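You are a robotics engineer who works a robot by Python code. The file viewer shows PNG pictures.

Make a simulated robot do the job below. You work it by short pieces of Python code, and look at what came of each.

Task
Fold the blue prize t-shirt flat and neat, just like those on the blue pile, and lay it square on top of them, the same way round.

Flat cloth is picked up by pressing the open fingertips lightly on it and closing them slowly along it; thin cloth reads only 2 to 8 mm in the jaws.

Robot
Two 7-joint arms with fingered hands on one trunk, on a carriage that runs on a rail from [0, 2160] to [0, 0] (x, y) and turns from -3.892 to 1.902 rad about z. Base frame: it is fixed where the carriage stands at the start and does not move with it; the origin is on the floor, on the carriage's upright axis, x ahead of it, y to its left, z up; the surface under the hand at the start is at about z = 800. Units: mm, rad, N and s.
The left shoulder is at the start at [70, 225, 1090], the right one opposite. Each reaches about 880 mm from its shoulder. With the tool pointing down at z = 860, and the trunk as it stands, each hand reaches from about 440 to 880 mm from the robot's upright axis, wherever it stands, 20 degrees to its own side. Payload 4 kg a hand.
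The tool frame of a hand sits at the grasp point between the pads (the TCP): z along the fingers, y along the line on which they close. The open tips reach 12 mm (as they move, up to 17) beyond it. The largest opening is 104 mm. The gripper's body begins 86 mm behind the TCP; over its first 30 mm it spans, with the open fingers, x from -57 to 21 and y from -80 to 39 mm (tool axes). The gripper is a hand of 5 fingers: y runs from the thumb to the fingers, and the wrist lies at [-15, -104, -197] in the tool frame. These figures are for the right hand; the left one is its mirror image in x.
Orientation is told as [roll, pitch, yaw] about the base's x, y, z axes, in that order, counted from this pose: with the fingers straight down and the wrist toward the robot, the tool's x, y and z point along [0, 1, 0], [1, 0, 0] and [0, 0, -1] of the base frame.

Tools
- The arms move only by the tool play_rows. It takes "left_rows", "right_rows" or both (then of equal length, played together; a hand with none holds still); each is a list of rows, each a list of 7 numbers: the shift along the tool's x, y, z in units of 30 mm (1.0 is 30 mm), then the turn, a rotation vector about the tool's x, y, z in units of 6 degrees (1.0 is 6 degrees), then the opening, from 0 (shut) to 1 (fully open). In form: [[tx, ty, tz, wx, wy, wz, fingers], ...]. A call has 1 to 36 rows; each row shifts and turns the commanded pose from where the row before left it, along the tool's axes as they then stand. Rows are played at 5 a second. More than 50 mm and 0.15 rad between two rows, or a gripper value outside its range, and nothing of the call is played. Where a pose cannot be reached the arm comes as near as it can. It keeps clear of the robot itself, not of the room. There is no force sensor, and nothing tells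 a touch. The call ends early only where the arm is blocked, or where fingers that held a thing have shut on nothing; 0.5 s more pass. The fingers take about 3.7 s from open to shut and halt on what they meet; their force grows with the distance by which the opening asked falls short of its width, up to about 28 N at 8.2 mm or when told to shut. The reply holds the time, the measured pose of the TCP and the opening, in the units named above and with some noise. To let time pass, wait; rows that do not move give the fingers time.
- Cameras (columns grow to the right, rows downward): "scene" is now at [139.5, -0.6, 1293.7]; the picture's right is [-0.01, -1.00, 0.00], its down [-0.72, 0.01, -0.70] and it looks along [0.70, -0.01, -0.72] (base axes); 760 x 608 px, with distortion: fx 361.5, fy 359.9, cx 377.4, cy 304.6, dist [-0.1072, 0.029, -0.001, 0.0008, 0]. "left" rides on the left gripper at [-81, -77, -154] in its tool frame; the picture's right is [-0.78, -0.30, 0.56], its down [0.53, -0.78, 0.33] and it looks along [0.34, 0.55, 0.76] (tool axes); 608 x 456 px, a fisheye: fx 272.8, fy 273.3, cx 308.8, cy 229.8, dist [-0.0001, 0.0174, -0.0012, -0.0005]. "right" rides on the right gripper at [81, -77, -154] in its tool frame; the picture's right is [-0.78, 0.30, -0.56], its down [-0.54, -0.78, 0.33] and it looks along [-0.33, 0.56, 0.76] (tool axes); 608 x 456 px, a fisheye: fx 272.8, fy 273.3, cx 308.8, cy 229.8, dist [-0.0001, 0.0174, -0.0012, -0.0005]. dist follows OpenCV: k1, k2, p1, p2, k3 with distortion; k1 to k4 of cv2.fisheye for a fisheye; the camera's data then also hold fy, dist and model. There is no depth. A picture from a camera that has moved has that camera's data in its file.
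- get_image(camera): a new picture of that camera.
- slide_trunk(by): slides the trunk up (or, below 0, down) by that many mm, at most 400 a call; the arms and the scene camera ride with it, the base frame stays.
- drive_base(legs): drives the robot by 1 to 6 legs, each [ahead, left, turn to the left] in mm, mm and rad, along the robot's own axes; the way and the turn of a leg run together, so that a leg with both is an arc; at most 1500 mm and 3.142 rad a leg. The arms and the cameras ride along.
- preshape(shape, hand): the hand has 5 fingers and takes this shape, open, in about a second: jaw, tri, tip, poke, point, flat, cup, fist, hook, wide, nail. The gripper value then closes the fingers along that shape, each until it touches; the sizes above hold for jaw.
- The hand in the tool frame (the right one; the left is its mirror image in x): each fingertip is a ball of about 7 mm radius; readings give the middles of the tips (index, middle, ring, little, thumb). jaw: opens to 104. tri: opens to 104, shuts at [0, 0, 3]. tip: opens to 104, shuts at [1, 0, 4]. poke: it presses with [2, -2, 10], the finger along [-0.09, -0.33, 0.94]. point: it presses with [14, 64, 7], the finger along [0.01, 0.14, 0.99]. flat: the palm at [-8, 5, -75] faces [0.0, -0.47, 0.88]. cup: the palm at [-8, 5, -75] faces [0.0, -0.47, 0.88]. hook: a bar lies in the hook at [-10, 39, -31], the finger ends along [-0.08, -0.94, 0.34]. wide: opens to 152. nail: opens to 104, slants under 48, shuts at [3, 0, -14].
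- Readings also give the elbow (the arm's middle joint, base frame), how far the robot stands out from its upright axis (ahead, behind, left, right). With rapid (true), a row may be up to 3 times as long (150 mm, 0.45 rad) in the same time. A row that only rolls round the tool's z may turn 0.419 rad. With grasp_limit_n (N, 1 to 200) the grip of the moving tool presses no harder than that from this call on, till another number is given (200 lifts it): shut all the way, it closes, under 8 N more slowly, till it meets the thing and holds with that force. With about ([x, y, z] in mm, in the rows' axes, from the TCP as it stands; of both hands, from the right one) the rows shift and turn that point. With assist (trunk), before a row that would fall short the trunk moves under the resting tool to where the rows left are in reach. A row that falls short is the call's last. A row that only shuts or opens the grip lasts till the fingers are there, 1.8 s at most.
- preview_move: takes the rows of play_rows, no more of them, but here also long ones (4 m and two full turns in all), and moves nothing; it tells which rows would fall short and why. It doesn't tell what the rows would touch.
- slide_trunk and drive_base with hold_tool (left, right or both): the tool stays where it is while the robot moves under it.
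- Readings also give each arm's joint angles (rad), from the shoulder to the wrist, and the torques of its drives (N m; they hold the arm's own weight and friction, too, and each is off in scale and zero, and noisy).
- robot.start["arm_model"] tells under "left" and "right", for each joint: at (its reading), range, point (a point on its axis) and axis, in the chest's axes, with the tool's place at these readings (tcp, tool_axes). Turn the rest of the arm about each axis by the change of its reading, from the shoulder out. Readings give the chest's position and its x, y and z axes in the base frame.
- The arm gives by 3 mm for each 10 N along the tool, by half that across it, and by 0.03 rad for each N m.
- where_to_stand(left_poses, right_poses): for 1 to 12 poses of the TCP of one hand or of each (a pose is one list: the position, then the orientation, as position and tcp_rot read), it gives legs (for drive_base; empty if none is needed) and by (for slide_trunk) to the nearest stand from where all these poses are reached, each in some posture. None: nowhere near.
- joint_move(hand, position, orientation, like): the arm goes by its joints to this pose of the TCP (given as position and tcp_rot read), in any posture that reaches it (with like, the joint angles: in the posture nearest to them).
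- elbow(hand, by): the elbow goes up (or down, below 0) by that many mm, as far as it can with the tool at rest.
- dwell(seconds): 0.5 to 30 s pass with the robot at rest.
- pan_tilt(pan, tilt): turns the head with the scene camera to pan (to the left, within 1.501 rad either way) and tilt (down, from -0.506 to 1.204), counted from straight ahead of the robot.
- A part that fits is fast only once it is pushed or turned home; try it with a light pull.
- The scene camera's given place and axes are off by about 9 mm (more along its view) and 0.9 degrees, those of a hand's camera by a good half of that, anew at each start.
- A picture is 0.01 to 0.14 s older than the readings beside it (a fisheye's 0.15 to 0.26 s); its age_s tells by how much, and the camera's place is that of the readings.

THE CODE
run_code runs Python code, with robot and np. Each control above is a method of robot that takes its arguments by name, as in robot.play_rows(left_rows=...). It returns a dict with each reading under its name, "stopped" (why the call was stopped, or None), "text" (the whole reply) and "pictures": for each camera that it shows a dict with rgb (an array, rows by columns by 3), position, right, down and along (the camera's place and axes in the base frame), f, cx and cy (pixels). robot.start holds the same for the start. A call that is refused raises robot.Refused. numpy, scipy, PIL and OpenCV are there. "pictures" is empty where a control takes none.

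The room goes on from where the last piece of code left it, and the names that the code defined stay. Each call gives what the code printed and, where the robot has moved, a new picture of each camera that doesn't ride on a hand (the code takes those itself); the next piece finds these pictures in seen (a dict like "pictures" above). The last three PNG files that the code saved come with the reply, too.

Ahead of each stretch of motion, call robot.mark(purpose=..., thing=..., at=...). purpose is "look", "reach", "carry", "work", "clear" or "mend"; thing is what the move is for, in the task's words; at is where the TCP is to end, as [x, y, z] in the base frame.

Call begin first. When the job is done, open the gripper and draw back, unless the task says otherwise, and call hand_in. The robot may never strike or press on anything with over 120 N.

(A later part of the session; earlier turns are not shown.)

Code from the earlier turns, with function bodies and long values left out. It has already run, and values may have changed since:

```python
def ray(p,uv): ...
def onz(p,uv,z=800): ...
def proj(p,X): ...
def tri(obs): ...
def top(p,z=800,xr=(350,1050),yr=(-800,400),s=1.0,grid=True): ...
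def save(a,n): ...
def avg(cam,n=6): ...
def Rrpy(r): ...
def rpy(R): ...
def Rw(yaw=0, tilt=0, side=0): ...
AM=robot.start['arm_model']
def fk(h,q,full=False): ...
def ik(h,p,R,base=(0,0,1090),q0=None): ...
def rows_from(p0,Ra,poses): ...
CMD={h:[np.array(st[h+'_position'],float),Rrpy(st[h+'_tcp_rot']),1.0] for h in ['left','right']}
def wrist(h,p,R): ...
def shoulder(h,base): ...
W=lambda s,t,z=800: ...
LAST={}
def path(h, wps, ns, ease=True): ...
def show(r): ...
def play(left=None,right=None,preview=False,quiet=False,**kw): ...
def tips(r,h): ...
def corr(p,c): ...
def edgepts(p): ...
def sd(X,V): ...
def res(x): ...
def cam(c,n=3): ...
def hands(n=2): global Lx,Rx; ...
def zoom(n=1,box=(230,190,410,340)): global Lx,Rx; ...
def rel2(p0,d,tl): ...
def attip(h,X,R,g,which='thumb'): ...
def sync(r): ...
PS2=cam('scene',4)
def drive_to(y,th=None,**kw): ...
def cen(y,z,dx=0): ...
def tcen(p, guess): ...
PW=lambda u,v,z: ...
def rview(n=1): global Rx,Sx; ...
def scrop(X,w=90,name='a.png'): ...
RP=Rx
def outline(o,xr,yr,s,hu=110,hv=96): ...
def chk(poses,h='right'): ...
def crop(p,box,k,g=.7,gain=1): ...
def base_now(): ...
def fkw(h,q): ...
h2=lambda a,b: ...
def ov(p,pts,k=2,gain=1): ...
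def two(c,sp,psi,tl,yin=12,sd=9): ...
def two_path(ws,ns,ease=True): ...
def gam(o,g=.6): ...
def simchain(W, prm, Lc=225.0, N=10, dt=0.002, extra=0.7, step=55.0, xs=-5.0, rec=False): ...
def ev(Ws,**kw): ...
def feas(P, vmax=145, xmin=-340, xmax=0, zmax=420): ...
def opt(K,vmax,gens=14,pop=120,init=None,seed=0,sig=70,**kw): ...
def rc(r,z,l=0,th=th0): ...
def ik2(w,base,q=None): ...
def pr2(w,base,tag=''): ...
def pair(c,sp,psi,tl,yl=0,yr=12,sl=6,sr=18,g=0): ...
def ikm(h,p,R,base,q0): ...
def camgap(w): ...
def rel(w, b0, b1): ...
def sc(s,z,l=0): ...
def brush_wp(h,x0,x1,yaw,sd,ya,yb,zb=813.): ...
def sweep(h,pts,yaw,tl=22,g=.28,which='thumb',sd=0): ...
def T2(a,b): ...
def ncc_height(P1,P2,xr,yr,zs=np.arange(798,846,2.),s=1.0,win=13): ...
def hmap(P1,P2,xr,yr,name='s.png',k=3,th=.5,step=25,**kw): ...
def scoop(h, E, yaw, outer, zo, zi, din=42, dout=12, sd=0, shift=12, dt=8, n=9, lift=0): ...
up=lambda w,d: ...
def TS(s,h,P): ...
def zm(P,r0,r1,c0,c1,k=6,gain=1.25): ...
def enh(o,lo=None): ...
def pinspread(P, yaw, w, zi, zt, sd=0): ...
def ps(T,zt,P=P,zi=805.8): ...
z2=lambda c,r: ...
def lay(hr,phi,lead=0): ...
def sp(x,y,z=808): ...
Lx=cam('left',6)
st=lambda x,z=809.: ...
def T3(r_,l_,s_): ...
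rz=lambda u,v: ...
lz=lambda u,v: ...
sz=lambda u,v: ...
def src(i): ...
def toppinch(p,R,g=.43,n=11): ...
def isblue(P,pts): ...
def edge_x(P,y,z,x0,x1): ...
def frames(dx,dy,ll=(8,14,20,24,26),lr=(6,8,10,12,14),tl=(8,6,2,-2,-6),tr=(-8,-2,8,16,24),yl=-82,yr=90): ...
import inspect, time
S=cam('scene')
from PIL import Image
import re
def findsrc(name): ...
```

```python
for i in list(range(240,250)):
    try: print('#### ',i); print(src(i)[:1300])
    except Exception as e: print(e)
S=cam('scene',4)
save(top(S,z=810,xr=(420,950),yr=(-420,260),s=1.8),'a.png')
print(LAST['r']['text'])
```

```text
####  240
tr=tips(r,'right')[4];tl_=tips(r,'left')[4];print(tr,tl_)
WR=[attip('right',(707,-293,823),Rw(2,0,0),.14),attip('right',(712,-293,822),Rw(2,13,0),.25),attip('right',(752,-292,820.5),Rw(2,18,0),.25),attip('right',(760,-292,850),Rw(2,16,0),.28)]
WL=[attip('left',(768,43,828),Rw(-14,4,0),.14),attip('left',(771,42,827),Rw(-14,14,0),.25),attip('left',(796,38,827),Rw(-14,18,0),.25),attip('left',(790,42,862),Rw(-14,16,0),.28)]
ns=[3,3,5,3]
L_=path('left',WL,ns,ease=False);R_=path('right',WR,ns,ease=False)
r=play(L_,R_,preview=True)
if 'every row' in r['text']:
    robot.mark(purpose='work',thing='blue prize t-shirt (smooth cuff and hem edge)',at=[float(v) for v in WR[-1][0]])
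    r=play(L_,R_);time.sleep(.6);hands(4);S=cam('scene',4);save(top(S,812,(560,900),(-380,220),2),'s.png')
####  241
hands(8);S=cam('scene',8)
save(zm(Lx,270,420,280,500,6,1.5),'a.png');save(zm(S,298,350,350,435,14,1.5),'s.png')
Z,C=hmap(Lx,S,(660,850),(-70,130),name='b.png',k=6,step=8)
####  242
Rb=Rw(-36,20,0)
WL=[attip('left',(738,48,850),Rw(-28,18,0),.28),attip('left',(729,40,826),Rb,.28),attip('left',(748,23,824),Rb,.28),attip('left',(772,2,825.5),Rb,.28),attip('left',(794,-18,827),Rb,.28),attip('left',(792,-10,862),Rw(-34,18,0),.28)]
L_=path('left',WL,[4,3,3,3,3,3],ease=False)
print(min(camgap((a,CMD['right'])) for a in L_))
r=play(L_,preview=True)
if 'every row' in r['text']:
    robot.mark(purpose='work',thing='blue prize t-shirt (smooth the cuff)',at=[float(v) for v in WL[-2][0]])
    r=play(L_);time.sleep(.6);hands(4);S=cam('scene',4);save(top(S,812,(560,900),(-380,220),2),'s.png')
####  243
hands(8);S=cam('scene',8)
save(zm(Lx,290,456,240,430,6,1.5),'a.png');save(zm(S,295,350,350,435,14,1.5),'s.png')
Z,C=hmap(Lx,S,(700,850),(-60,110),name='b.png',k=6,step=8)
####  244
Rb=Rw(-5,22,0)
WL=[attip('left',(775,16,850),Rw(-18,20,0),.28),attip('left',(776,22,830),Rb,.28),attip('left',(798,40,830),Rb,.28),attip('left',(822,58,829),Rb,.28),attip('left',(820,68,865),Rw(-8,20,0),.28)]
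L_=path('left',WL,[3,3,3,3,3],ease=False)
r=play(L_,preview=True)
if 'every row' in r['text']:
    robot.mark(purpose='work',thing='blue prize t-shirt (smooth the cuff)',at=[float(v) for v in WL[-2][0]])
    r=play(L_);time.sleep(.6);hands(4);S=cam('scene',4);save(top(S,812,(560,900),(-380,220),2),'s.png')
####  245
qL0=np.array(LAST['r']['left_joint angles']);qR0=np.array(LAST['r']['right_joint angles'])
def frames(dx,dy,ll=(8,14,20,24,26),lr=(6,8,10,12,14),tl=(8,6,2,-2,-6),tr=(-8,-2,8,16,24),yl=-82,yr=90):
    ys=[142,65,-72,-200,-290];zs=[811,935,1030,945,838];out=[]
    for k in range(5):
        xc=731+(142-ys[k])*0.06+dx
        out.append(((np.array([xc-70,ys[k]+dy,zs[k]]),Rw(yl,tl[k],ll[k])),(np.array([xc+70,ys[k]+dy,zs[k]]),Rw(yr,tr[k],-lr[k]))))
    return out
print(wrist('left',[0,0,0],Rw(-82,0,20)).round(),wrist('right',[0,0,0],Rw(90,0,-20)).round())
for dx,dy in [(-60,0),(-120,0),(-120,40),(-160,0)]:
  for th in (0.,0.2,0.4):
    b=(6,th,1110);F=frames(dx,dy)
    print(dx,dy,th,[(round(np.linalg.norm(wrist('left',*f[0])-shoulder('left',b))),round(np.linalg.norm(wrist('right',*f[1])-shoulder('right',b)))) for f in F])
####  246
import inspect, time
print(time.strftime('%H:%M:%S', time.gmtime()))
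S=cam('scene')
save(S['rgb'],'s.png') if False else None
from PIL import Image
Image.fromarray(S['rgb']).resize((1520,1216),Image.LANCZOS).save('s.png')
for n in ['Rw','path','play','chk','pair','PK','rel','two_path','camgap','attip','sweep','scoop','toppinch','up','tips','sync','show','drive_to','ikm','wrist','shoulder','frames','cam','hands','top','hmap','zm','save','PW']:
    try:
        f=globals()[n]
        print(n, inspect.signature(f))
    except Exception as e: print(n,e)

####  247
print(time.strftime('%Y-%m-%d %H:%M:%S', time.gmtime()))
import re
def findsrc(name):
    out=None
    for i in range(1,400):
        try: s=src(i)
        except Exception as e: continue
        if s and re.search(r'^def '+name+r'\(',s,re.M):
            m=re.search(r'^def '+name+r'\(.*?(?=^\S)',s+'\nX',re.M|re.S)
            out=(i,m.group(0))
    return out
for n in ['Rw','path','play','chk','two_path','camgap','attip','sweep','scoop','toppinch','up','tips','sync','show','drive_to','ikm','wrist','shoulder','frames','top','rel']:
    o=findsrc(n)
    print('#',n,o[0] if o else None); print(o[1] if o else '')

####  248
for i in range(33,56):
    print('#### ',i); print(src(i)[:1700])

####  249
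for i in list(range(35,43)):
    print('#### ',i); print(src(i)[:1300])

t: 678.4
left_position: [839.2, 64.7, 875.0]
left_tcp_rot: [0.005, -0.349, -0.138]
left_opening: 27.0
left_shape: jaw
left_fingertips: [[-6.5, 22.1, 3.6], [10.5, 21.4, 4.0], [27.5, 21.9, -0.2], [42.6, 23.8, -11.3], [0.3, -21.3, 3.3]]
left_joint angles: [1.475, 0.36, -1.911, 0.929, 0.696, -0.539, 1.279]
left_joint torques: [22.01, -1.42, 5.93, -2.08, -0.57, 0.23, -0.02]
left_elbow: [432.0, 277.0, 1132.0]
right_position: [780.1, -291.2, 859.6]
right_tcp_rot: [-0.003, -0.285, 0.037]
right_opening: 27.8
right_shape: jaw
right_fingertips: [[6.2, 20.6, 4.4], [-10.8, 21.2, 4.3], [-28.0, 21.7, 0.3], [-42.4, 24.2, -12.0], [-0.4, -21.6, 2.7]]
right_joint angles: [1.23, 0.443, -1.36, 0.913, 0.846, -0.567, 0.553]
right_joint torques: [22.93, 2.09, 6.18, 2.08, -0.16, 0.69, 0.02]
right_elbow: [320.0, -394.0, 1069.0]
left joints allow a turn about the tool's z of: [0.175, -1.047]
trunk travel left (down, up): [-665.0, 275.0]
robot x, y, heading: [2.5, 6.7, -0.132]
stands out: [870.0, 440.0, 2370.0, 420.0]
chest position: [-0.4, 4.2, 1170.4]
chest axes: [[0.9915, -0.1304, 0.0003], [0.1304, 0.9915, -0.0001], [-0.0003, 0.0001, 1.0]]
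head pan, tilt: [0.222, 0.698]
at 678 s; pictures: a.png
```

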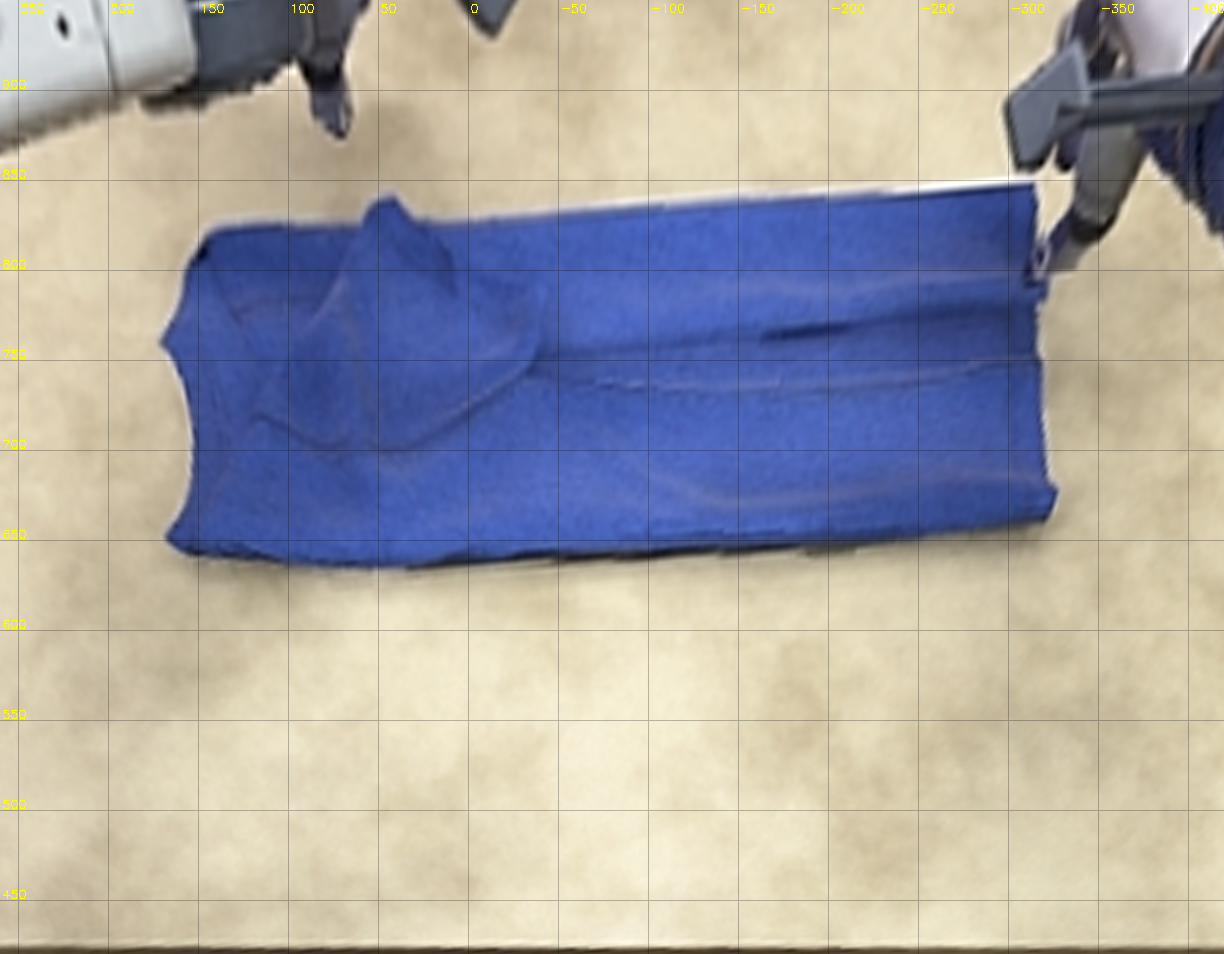

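```python
xr=(560,900);yr=(-870,-530)
a_=np.hstack([top(RP,z=856,xr=xr,yr=yr,s=2),top(PS2,z=856,xr=xr,yr=yr,s=2)])
save(np.clip(a_*1.2,0,255).astype(np.uint8),'a.png')
hands(4)
save(np.hstack([np.clip(top(Lx,z=812,xr=(580,900),yr=(-120,220),s=2.2)*1.3,0,255).astype(np.uint8),np.clip(top(S,z=812,xr=(580,900),yr=(-120,220),s=2.2)*1.2,0,255).astype(np.uint8)]),'c.png')
save(np.clip(a_*1.2,0,255).astype(np.uint8),'s.png')
```

```text
at 678 s; pictures: b.png, c.png, s.png
```

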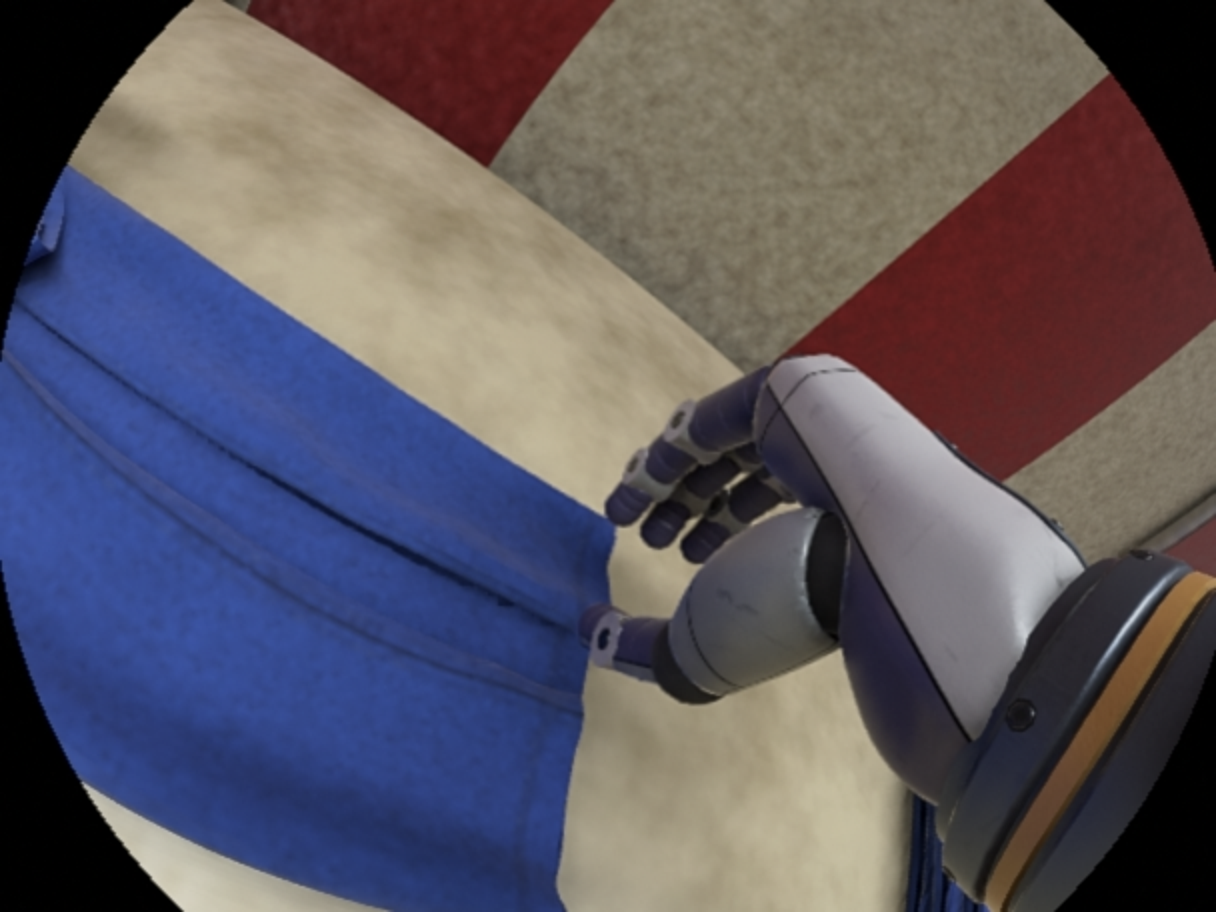

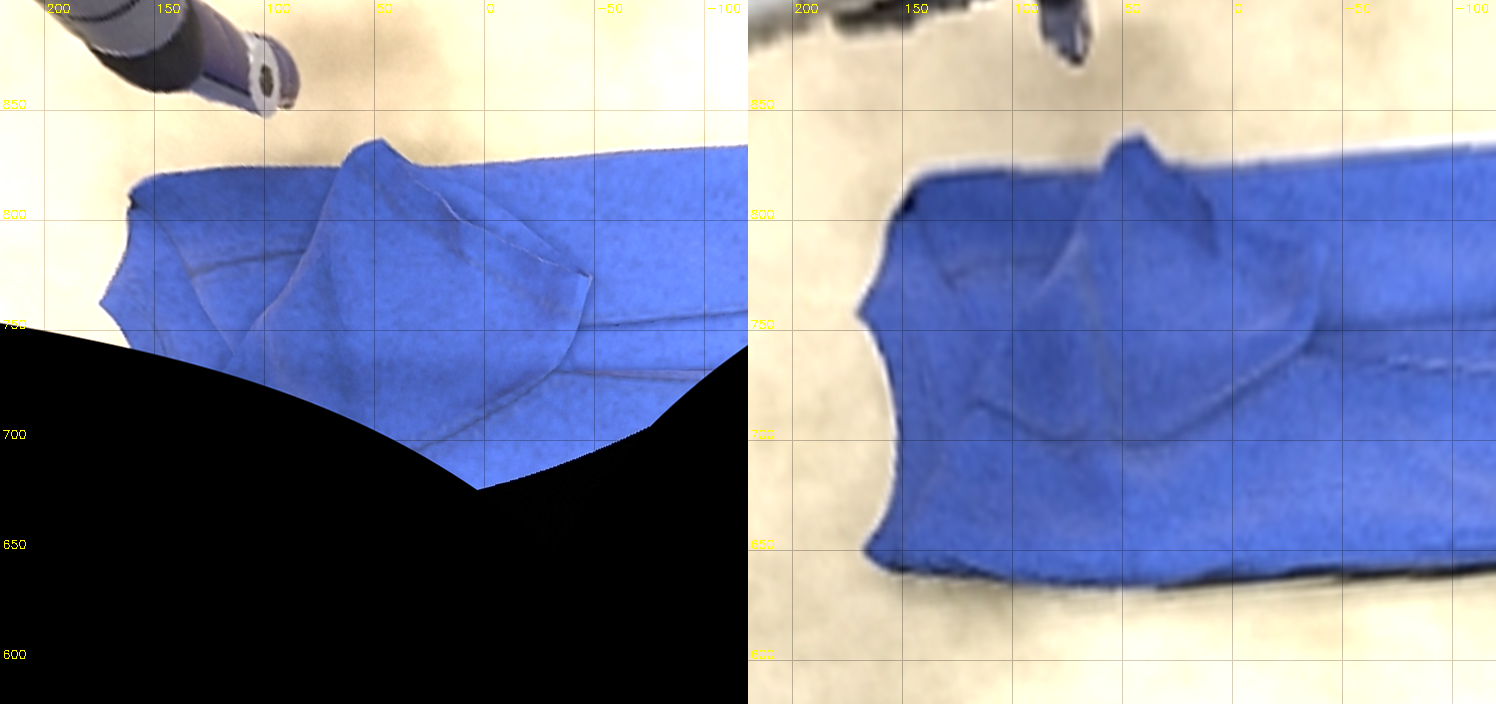

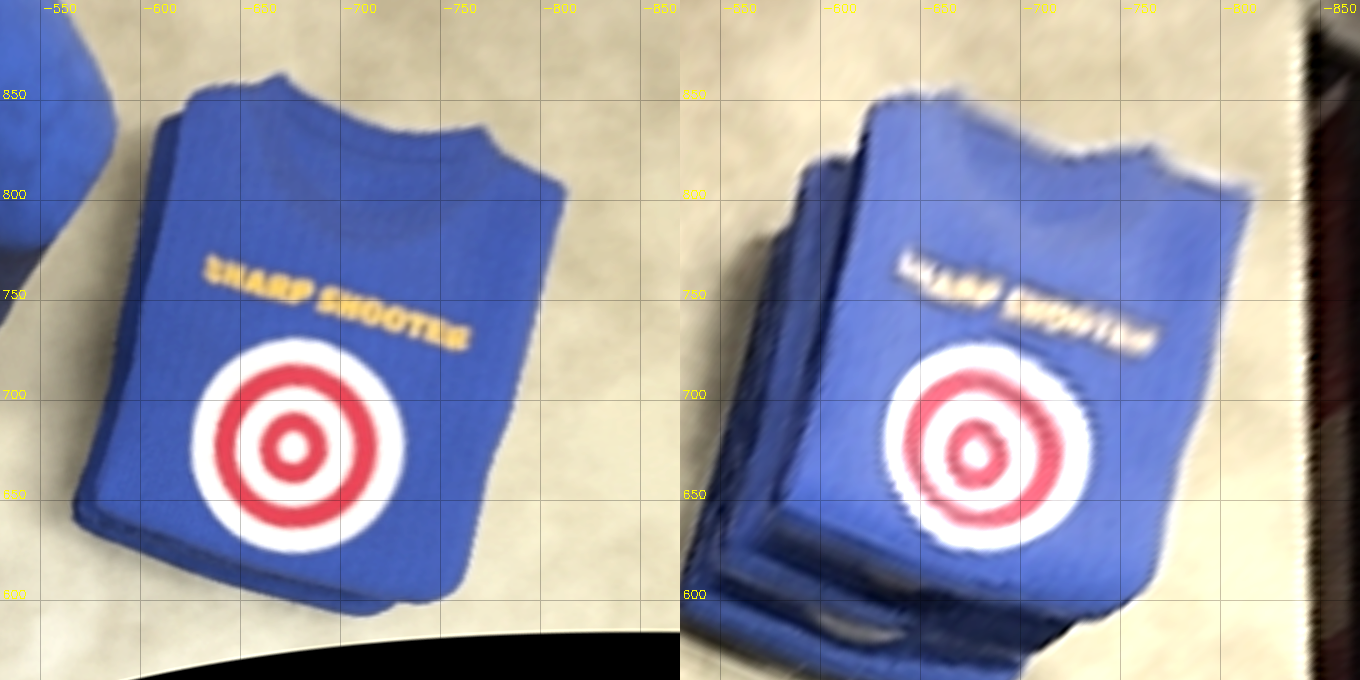

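```python
def frames2(dx,dy,pk=185,ll=(8,14,20,24,26),lr=(6,8,10,12,14),tl=(8,6,2,-2,-6),tr=(-8,-2,8,16,24),yl=(-82,)*5,yr=(90,)*5):
    ys=[135,45,-70,-190,-285];zs=[811,915,801+pk,935,835];out=[]
    for k in range(5):
        xc=731+(142-ys[k])*0.06+dx
        out.append(((np.array([xc-72,ys[k]+dy,zs[k]]),Rw(yl[k],tl[k],ll[k]),0),(np.array([xc+72,ys[k]+dy,zs[k]]),Rw(yr[k],tr[k],-lr[k]),0)))
    return out
qL0=np.array(LAST['r']['left_joint angles']);qR0=np.array(LAST['r']['right_joint angles'])
print(np.round(AM['left']['range'],2).tolist());print(np.round(AM['right']['range'],2).tolist())
for dx,dy,th,z in [(-120,40,.2,1110),(-140,40,.2,1110),(-160,40,.15,1110),(-160,60,.15,1110),(-160,60,.0,1110),(-160,60,.3,1110),(-160,60,.15,1170),(-160,0,.15,1110)]:
    b=(6,th,z);F=frames2(dx,dy);o=[]
    for i,(h,q) in enumerate([('left',qL0),('right',qR0)]):
        s=''
        for f in F:
            q,e,m,j=ikm(h,f[i][0],f[i][1],b,q);s+=f' ({e:.0f},{m:.2f},j{j},{np.linalg.norm(wrist(h,*f[i][:2])-shoulder(h,b)):.0f})'
        o.append(s)
    print(dx,dy,th,z,'\n  L',o[0],'\n  R',o[1])
```

```text
[[-1.15, 2.97], [-0.4, 2.57], [-2.57, 2.57], [0.03, 2.51], [-2.86, 2.86], [-2.01, 2.01], [-3.0, 3.0]]
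[[-1.15, 2.97], [-0.4, 2.57], [-2.57, 2.57], [0.03, 2.51], [-2.86, 2.86], [-2.01, 2.01], [-3.0, 3.0]]
-120 40 0.2 1110 
  L  (0,0.78,j5,503) (0,0.81,j3,473) (0,0.60,j2,493) (0,0.25,j2,548) (23,0.01,j2,621) 
  R  (0,0.39,j2,645) (0,0.77,j2,594) (0,0.79,j6,567) (0,0.79,j5,573) (0,0.59,j5,619)
-140 40 0.2 1110 
  L  (0,0.89,j4,484) (0,0.76,j4,453) (0,0.64,j2,475) (0,0.27,j2,531) (18,0.01,j2,606) 
  R  (0,0.45,j2,628) (0,0.77,j6,575) (0,0.72,j6,547) (0,0.75,j6,553) (0,0.69,j6,601)
-160 40 0.15 1110 
  L  (0,0.76,j4,454) (0,0.63,j4,421) (0,0.71,j2,445) (0,0.35,j2,504) (0,0.01,j2,583) 
  R  (0,0.43,j2,622) (0,0.76,j2,568) (0,0.79,j6,538) (0,0.82,j6,543) (0,0.63,j5,590)
-160 60 0.15 1110 
  L  (0,0.77,j4,457) (0,0.62,j4,420) (0,0.70,j4,438) (0,0.41,j2,493) (0,0.08,j2,569) 
  R  (0,0.36,j2,632) (0,0.72,j2,575) (0,0.83,j6,540) (0,0.84,j5,540) (0,0.61,j5,584)
-160 60 0.0 1110 
  L  (0,0.65,j4,426) (0,0.49,j4,385) (0,0.56,j4,403) (0,0.59,j2,460) (0,0.27,j2,539) 
  R  (5,0.01,j2,667) (0,0.46,j2,610) (0,0.81,j2,574) (0,0.80,j5,571) (0,0.62,j5,610)
-160 60 0.3 1110 
  L  (0,0.92,j4,490) (0,0.77,j4,455) (0,0.58,j2,472) (0,0.22,j2,523) (26,0.01,j2,596) 
  R  (0,0.63,j2,598) (0,0.82,j6,540) (0,0.80,j6,508) (0,0.80,j5,513) (0,0.47,j5,562)
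-160 60 0.15 1170 
  L  (0,0.44,j3,476) (0,0.45,j3,426) (0,0.18,j3,434) (0,0.35,j2,495) (0,0.07,j2,580) 
  R  (0,0.30,j2,644) (0,0.72,j2,577) (0,0.93,j6,537) (0,0.83,j5,545) (0,0.59,j5,601)
-160 0 0.15 1110 
  L  (0,0.74,j4,450) (0,0.65,j4,426) (0,0.61,j2,462) (0,0.23,j2,529) (28,0.01,j2,611) 
  R  (0,0.54,j2,604) (0,0.76,j6,555) (0,0.70,j6,536) (0,0.72,j6,552) (0,0.63,j6,606)
at 678 s; pictures: none, as the robot has not moved
```

```python
def test(dx,dy,th,z,**kw):
    b=(6,th,z);F=frames2(dx,dy,**kw);o=[]
    for i,(h,q) in enumerate([('left',qL0),('right',qR0)]):
        s=''
        for f in F:
            q,e,m,j=ikm(h,f[i][0],f[i][1],b,q);s+=f' ({e:.0f},{m:.2f},j{j},{np.linalg.norm(wrist(h,*f[i][:2])-shoulder(h,b)):.0f})'
        o.append(s+' '+str(q.round(2)))
    print(dx,dy,th,z,kw,'\n  L',o[0],'\n  R',o[1])
for th in (0.0,0.08):
    test(-155,50,th,1115,yr=(76,80,84,86,86),tr=(-2,2,8,14,20),lr=(4,8,10,12,14))
test(-155,50,0.05,1115,yr=(76,80,84,86,86),tr=(-2,2,8,14,20),lr=(4,8,10,12,14),tl=(2,6,8,10,12),ll=(4,10,14,16,18),yl=(-86,)*5)
test(-155,50,0.05,1115,yr=(76,80,84,86,86),tr=(-2,2,8,14,20),lr=(4,8,10,12,14),tl=(2,6,8,10,12),ll=(4,10,14,16,18),yl=(-86,-84,-80,-76,-72))
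test(-155,50,0.05,1115,yr=(76,80,84,86,86),tr=(-2,2,8,14,20),lr=(4,8,10,12,14),tl=(2,8,14,20,25),ll=(4,10,14,16,18),yl=(-86,)*5)
```

```text
-155 50 0.0 1115 {'yr': (76, 80, 84, 86, 86), 'tr': (-2, 2, 8, 14, 20), 'lr': (4, 8, 10, 12, 14)} 
  L  (0,0.67,j4,430) (0,0.51,j4,391) (0,0.59,j4,411) (0,0.56,j2,470) (0,0.23,j2,550) [ 1.35 -0.17 -1.58  1.3   0.9  -1.01  0.  ] 
  R  (0,0.18,j2,645) (0,0.54,j2,590) (0,0.82,j2,565) (0,0.83,j6,566) (0,0.80,j6,601) [ 1.04  0.69 -0.9   0.98  2.04 -1.21 -1.59]
-155 50 0.08 1115 {'yr': (76, 80, 84, 86, 86), 'tr': (-2, 2, 8, 14, 20), 'lr': (4, 8, 10, 12, 14)} 
  L  (0,0.73,j4,446) (0,0.58,j4,409) (0,0.66,j4,429) (0,0.46,j2,488) (0,0.13,j2,566) [ 1.34 -0.27 -1.58  1.21  0.93 -0.98 -0.07] 
  R  (0,0.35,j2,626) (0,0.69,j2,571) (0,0.92,j6,546) (0,0.87,j5,549) (0,0.68,j5,587) [ 1.03  0.86 -1.    1.08  2.18 -1.12 -1.6 ]
-155 50 0.05 1115 {'yr': (76, 80, 84, 86, 86), 'tr': (-2, 2, 8, 14, 20), 'lr': (4, 8, 10, 12, 14), 'tl': (2, 6, 8, 10, 12), 'll': (4, 10, 14, 16, 18), 'yl': (-86, -86, -86, -86, -86)} 
  L  (0,0.78,j4,457) (0,0.64,j4,424) (0,0.70,j4,438) (0,0.61,j2,481) (0,0.34,j2,543) [ 1.3  -0.06 -1.58  1.34  1.07 -0.63 -0.09] 
  R  (0,0.29,j2,633) (0,0.64,j2,578) (0,0.90,j6,553) (0,0.89,j5,555) (0,0.71,j5,592) [ 1.04  0.81 -0.99  1.04  2.15 -1.15 -1.6 ]
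-155 50 0.05 1115 {'yr': (76, 80, 84, 86, 86), 'tr': (-2, 2, 8, 14, 20), 'lr': (4, 8, 10, 12, 14), 'tl': (2, 6, 8, 10, 12), 'll': (4, 10, 14, 16, 18), 'yl': (-86, -84, -80, -76, -72)} 
  L  (0,0.78,j4,457) (0,0.62,j4,420) (0,0.65,j4,427) (0,0.60,j2,467) (0,0.31,j2,530) [ 1.28 -0.09 -1.58  1.4   0.71 -0.79  0.36] 
  R  (0,0.29,j2,633) (0,0.64,j2,578) (0,0.90,j6,553) (0,0.89,j5,555) (0,0.71,j5,592) [ 1.04  0.81 -0.99  1.04  2.15 -1.15 -1.6 ]
-155 50 0.05 1115 {'yr': (76, 80, 84, 86, 86), 'tr': (-2, 2, 8, 14, 20), 'lr': (4, 8, 10, 12, 14), 'tl': (2, 8, 14, 20, 25), 'll': (4, 10, 14, 16, 18), 'yl': (-86, -86, -86, -86, -86)} 
  L  (0,0.78,j4,457) (0,0.64,j4,423) (0,0.67,j4,430) (0,0.69,j2,467) (0,0.44,j2,530) [ 1.21  0.04 -1.57  1.41  0.96 -0.39 -0.03] 
  R  (0,0.29,j2,633) (0,0.64,j2,578) (0,0.90,j6,553) (0,0.89,j5,555) (0,0.71,j5,592) [ 1.04  0.81 -0.99  1.04  2.15 -1.15 -1.6 ]
at 678 s; pictures: none, as the robot has not moved
```

```python
robot.mark(purpose='reach',thing='blue prize t-shirt (near edge, to slide it closer)',at=[670,105,825])
r=robot.drive_base(legs=[[0,0,0.182]]);sync(r)
Rp=Rw(3,1,0)
L_=path('left',[((670,105,882),Rp,.28)],[8]);R_=path('right',[((686,-225,882),Rp,.28)],[8])
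r=play(L_,R_,preview=True)
if 'every row' in r['text']:
    r=play(L_,R_)
    z=r['chest position'][2];print(z)
    r=robot.slide_trunk(by=float(np.clip(1118-z,-52,0)));sync(r)
    robot.pan_tilt(pan=-0.15,tilt=0.8)
    time.sleep(.6);hands(3);S=cam('scene',4);save(top(S,812,(440,900),(-380,260),1.8),'s.png')
    print(tips(r,'left').round(1),tips(r,'right').round(1))
```

```text
left [814.3 216.4 874.6] err [0. 0. 0.] rot [0. 0. 0.] open 27.0 q [1.473, 0.36, -1.911, 0.929, 0.696, -0.539, 1.281]
right [ 821.5 -144.5  859.1] err [0. 0. 0.] rot [0. 0. 0.] open 27.8 q [1.23, 0.443, -1.36, 0.911, 0.846, -0.569, 0.555]
t 679.6 stopped None chest [0.2, 3.1, 1170.4] [-0.9, 5.3, 0.052]
left_rows 8 max mm 28.1 max rad 0.051
right_rows 8 max mm 24.5 max rad 0.048
every row is in reach
left [670.3 106.7 881.9] err [ 0.3  1.7 -0.1] rot [0.002 0.004 0.002] open 27.0 q [1.588, 0.377, -1.89, 1.421, 0.963, -1.004, 1.326]
right [ 685.6 -224.1  882.6] err [-0.4  0.9  0.6] rot [-0.005  0.    -0.   ] open 27.8 q [1.23, 0.827, -1.347, 1.518, 0.878, -1.035, 0.81]
t 682.0 stopped None chest [0.1, 4.1, 1173.4] [-0.9, 5.4, 0.052]
1173.4
left [670.1 106.5 831.3] err [0. 0. 0.] rot [0. 0. 0.] open 27.0 q [1.6, 0.379, -1.894, 1.424, 0.972, -1.005, 1.325]
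right [ 685.3 -224.2  831.4] err [0. 0. 0.] rot [0. 0. 0.] open 27.8 q [1.243, 0.829, -1.353, 1.522, 0.887, -1.038, 0.81]
t 683.2 stopped None chest [-0.3, 4.2, 1117.7] [-0.9, 5.4, 0.052]
[[692.6 101.2 828. ]
 [691.  118.1 827.7]
 [690.5 135.1 831.9]
 [691.5 150.2 843.1]
 [648.9 105.7 827.7]] [[ 705.6 -217.   827.3]
 [ 707.1 -233.9  827.5]
 [ 708.4 -251.   831.6]
 [ 711.5 -265.2  844. ]
 [ 663.8 -225.7  828.3]]
at 684 s; pictures: scene, a.png, b.png, s.png
```

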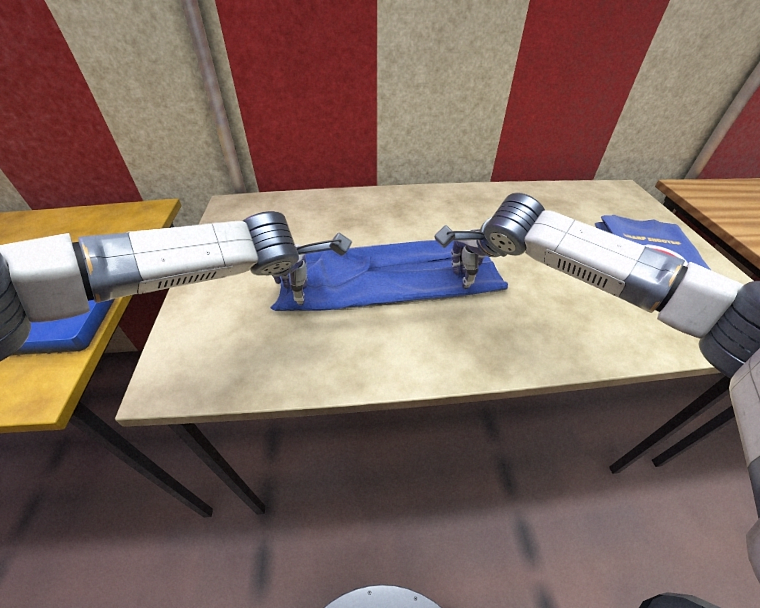

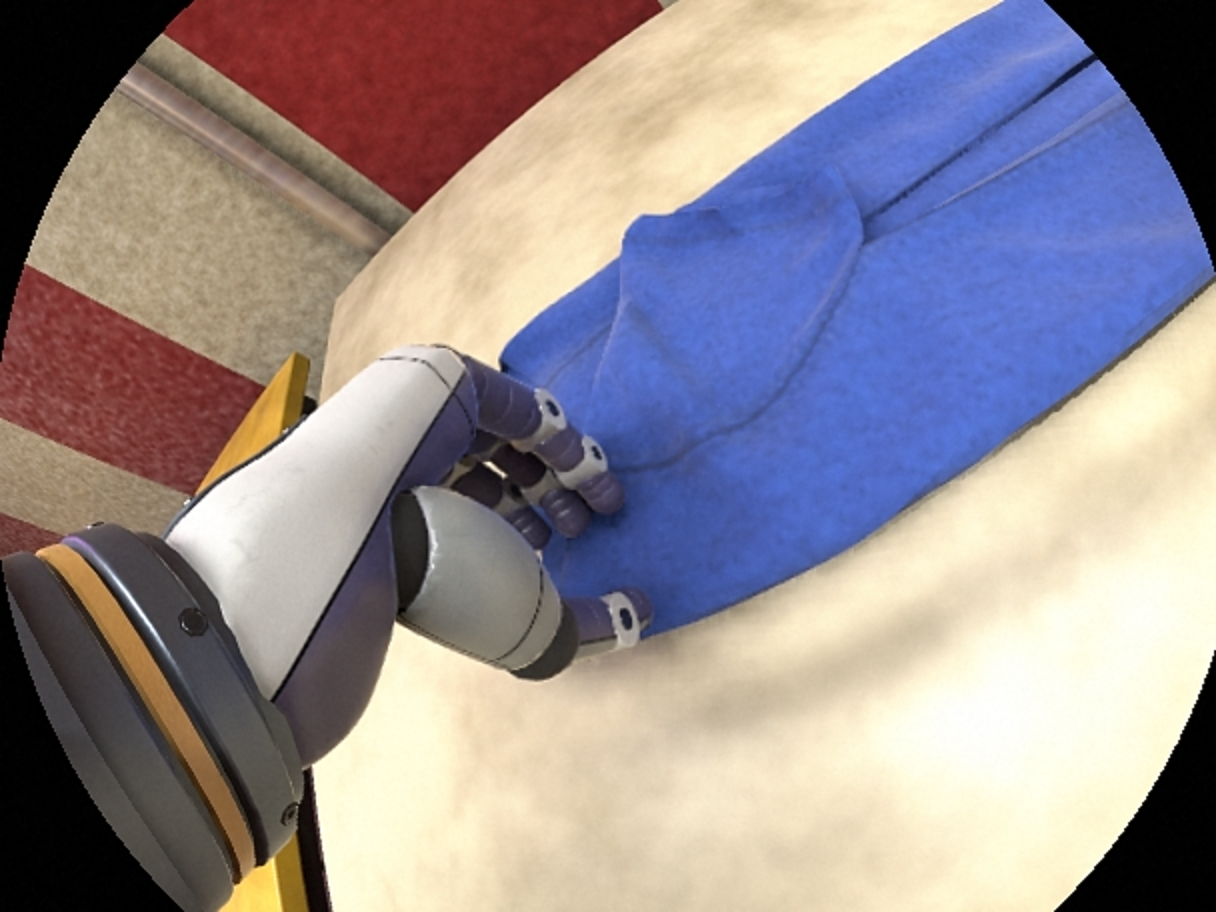

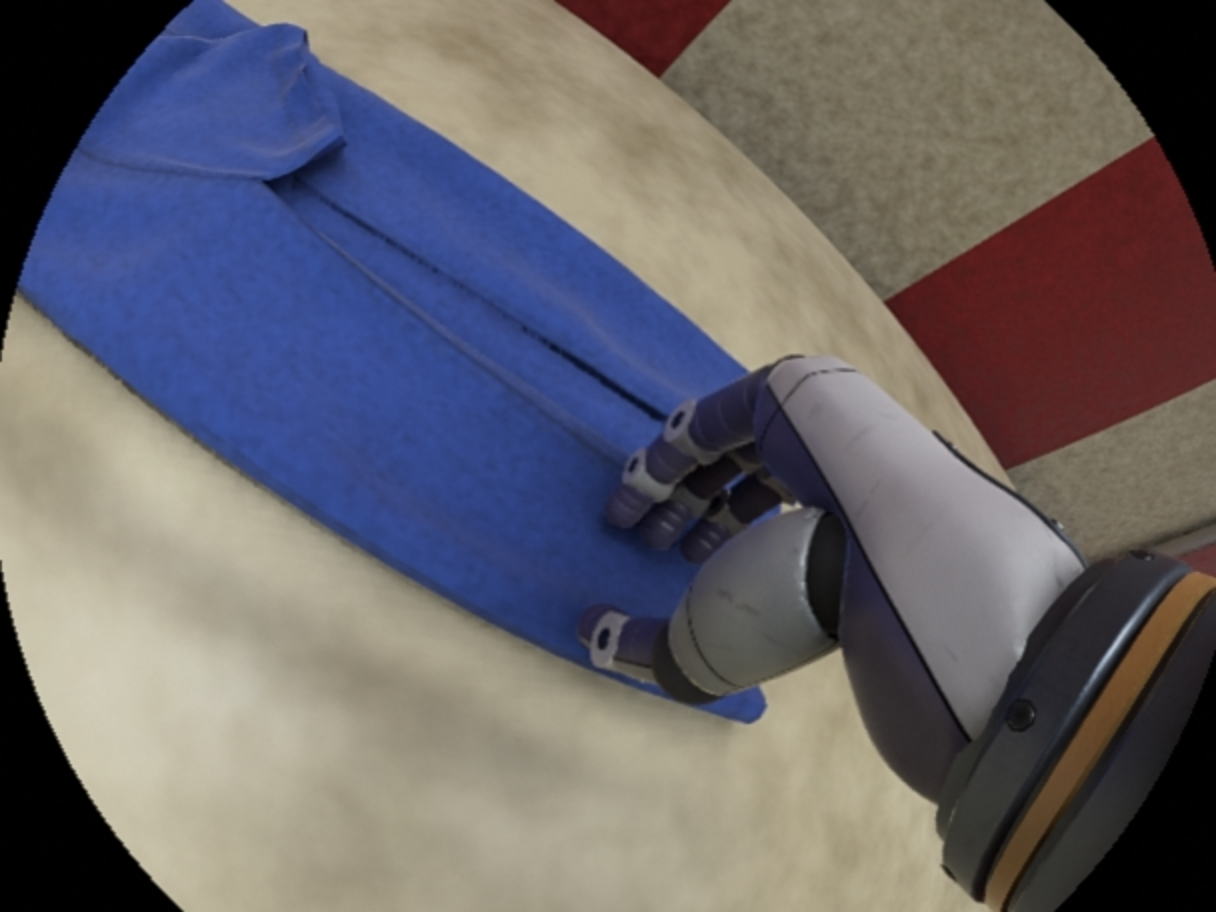

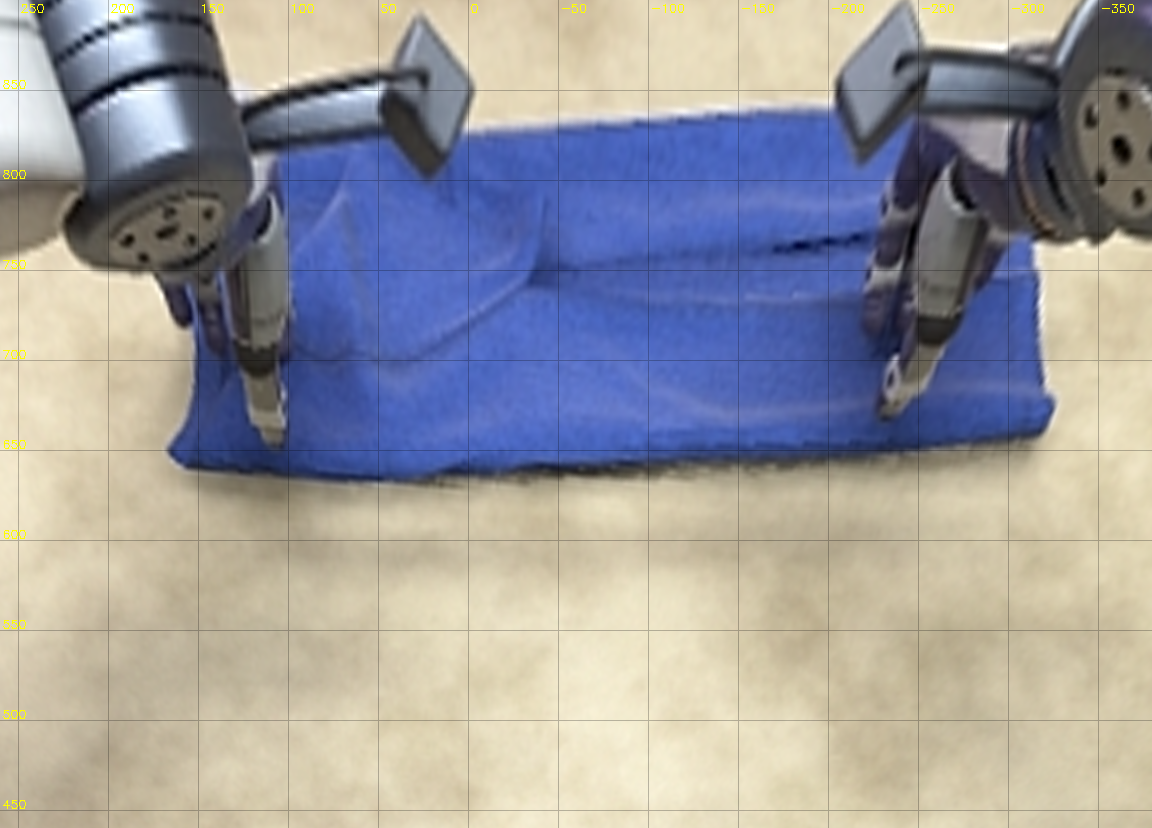

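```python
pL=np.array([673,104,814.5]);pR=np.array([690,-225,814.3]);d=np.array([-155,50,0.])
L_=path('left',[(pL+[0,0,5],Rp,.28),(pL,Rp,.28),(pL+d*.3,Rp,.28)],[1,2,3],ease=False);R_=path('right',[(pR+[0,0,5],Rp,.28),(pR,Rp,.28),(pR+d*.3,Rp,.28)],[1,2,3],ease=False)
r=play(L_,R_,preview=True)
if 'every row' in r['text']:
    robot.mark(purpose='work',thing='blue prize t-shirt (slide the strip closer)',at=[float(v) for v in pL+d])
    r=play(L_,R_)
    time.sleep(.5);hands(2);S=cam('scene',3);save(top(S,812,(440,900),(-380,260),1.8),'s.png')
```

```text
left_rows 6 max mm 24.2 max rad 0.002
right_rows 6 max mm 24.2 max rad 0.005
every row is in reach
left [626.  118.8 814.6] err [-0.5 -0.2  0.1] rot [ 0.    -0.004 -0.   ] open 28.7 q [1.593, 0.471, -1.925, 1.625, 0.86, -1.042, 1.461]
right [ 643.9 -209.6  815.1] err [0.4 0.4 0.8] rot [ 0.003 -0.003 -0.   ] open 30.4 q [1.176, 0.887, -1.349, 1.695, 0.792, -1.068, 0.942]
t 686.1 stopped None chest [-0.4, 4.2, 1117.4] [-0.9, 5.4, 0.052]
at 686 s; pictures: scene, a.png, b.png, s.png
```

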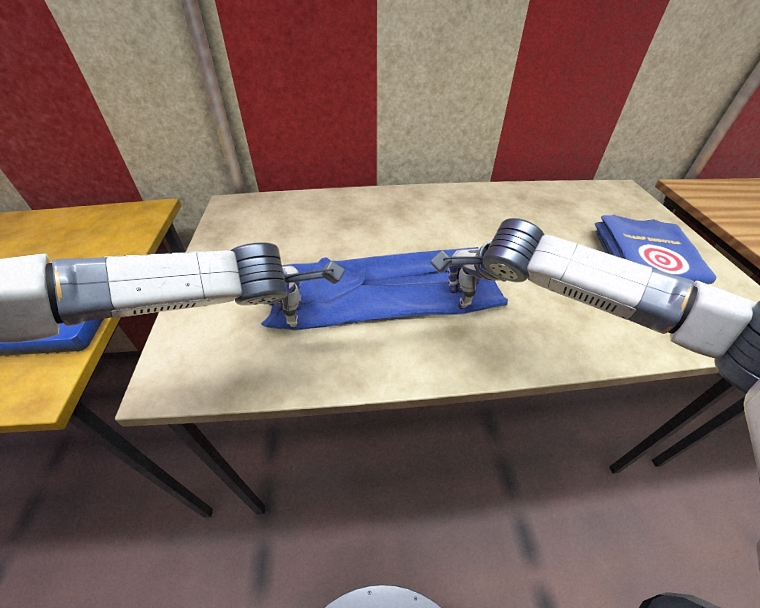

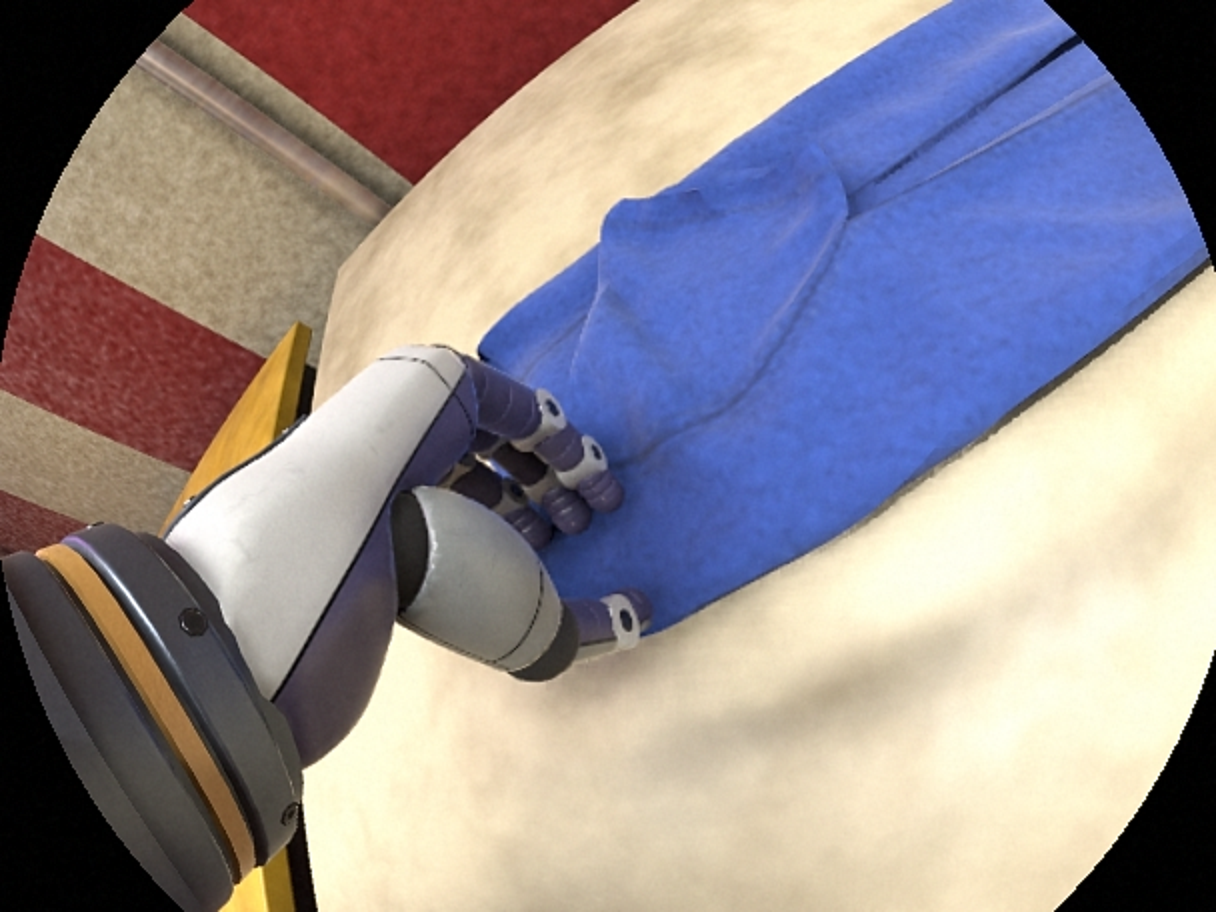

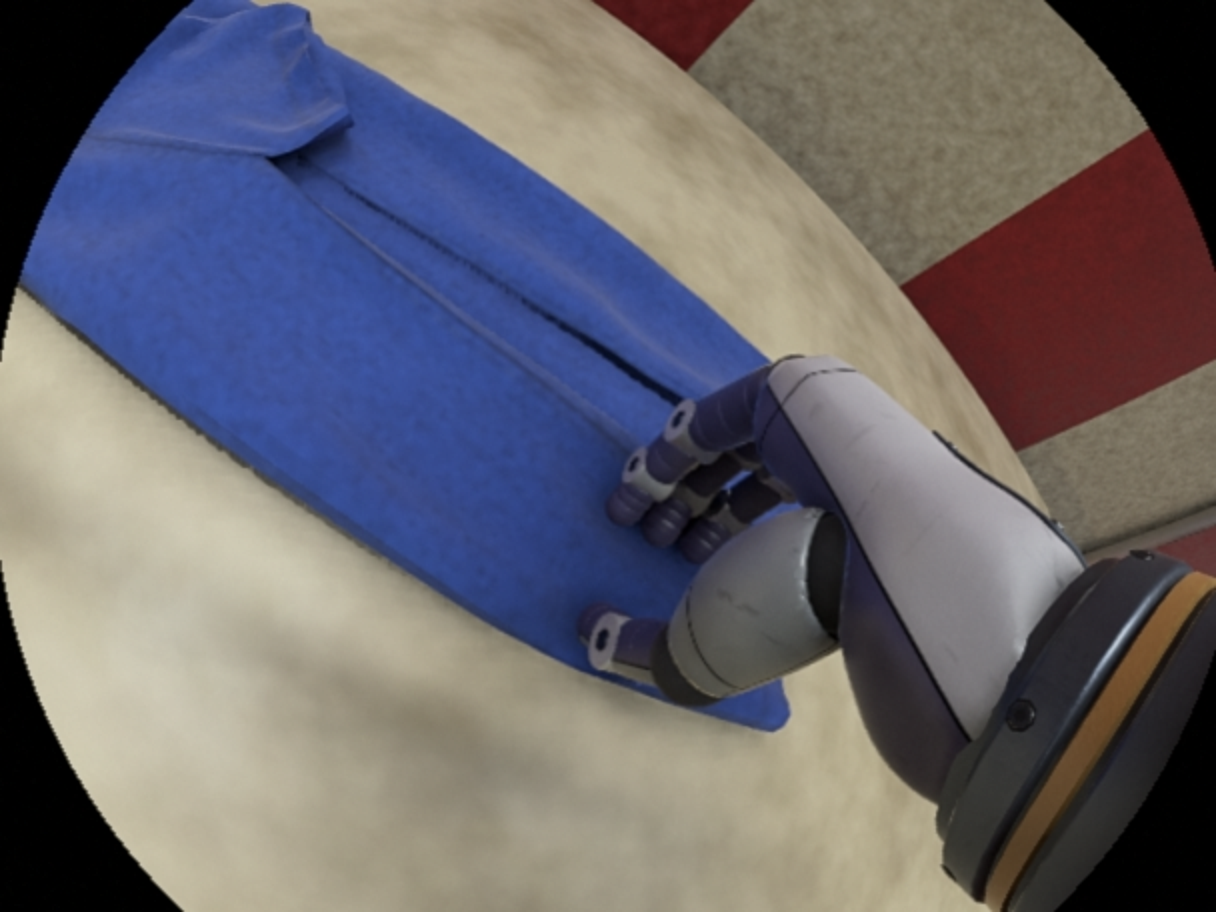

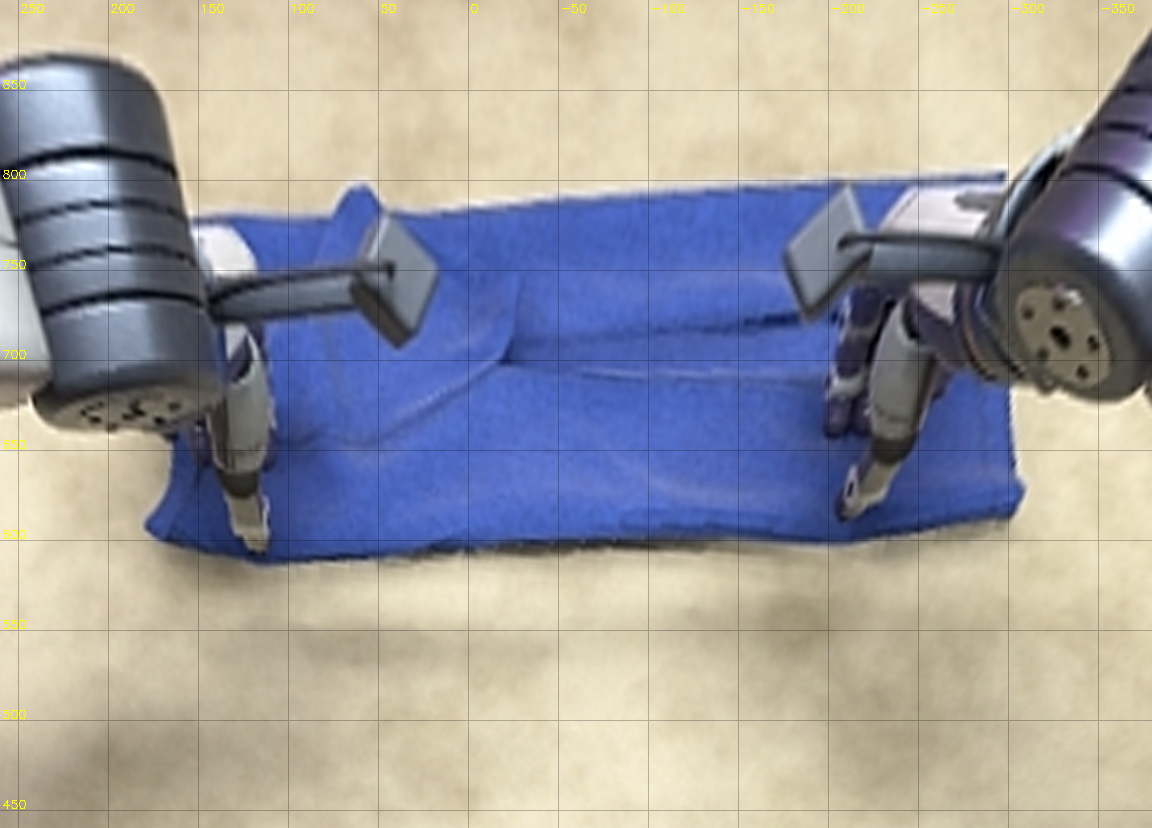

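```python
L1=path('left',[(pL+d,Rp,.28)],[5],ease=True);R1=path('right',[(pR+d,Rp,.28)],[5],ease=True)
sv={h:list(CMD[h]) for h in CMD}
CMD['left']=list(L1[-1]);CMD['right']=list(R1[-1])
WL=[(pL+d+[0,0,30],Rp,.28),((505,185,875),Rw(-45,2,2),.34),((503,196,858),Rw(-86,3,4),.38)]
WR=[(pR+d+[0,0,30],Rp,.28),((610,-10,900),Rw(42,2,-2),.34),((652,186,860),Rw(76,-1,-4),.38)]
ns=[2,8,8]
L2=path('left',WL,ns);R2=path('right',WR,ns)
for h in sv: CMD[h]=sv[h]
print(min(camgap(w) for w in zip(L2,R2)))
r=play(L1+L2,R1+R2,preview=True)
if 'every row' in r['text']:
    r=play(L1+L2[:2],R1+R2[:2])
    time.sleep(.4);S=cam('scene',3);S_sl=S;save(top(S,812,(420,800),(-330,300),2),'s.png')
```

```text
167.44039043250893
left_rows 23 max mm 29.2 max rad 0.114
right_rows 23 max mm 33.4 max rad 0.093
every row is in reach
left [517.4 153.7 835.8] err [-0.6 -0.3 -1.9] rot [ 0.002 -0.001 -0.   ] open 29.0 q [1.656, 0.705, -1.955, 2.084, 0.759, -1.208, 1.627]
right [ 535.  -175.3  835. ] err [ 0.  -0.3 -1.4] rot [ 0.003  0.001 -0.   ] open 29.6 q [1.141, 0.997, -1.354, 2.122, 0.689, -1.283, 1.197]
t 688.2 stopped None chest [0.2, 4.1, 1117.3] [-0.9, 5.4, 0.052]
at 688 s; pictures: scene, s.png
```

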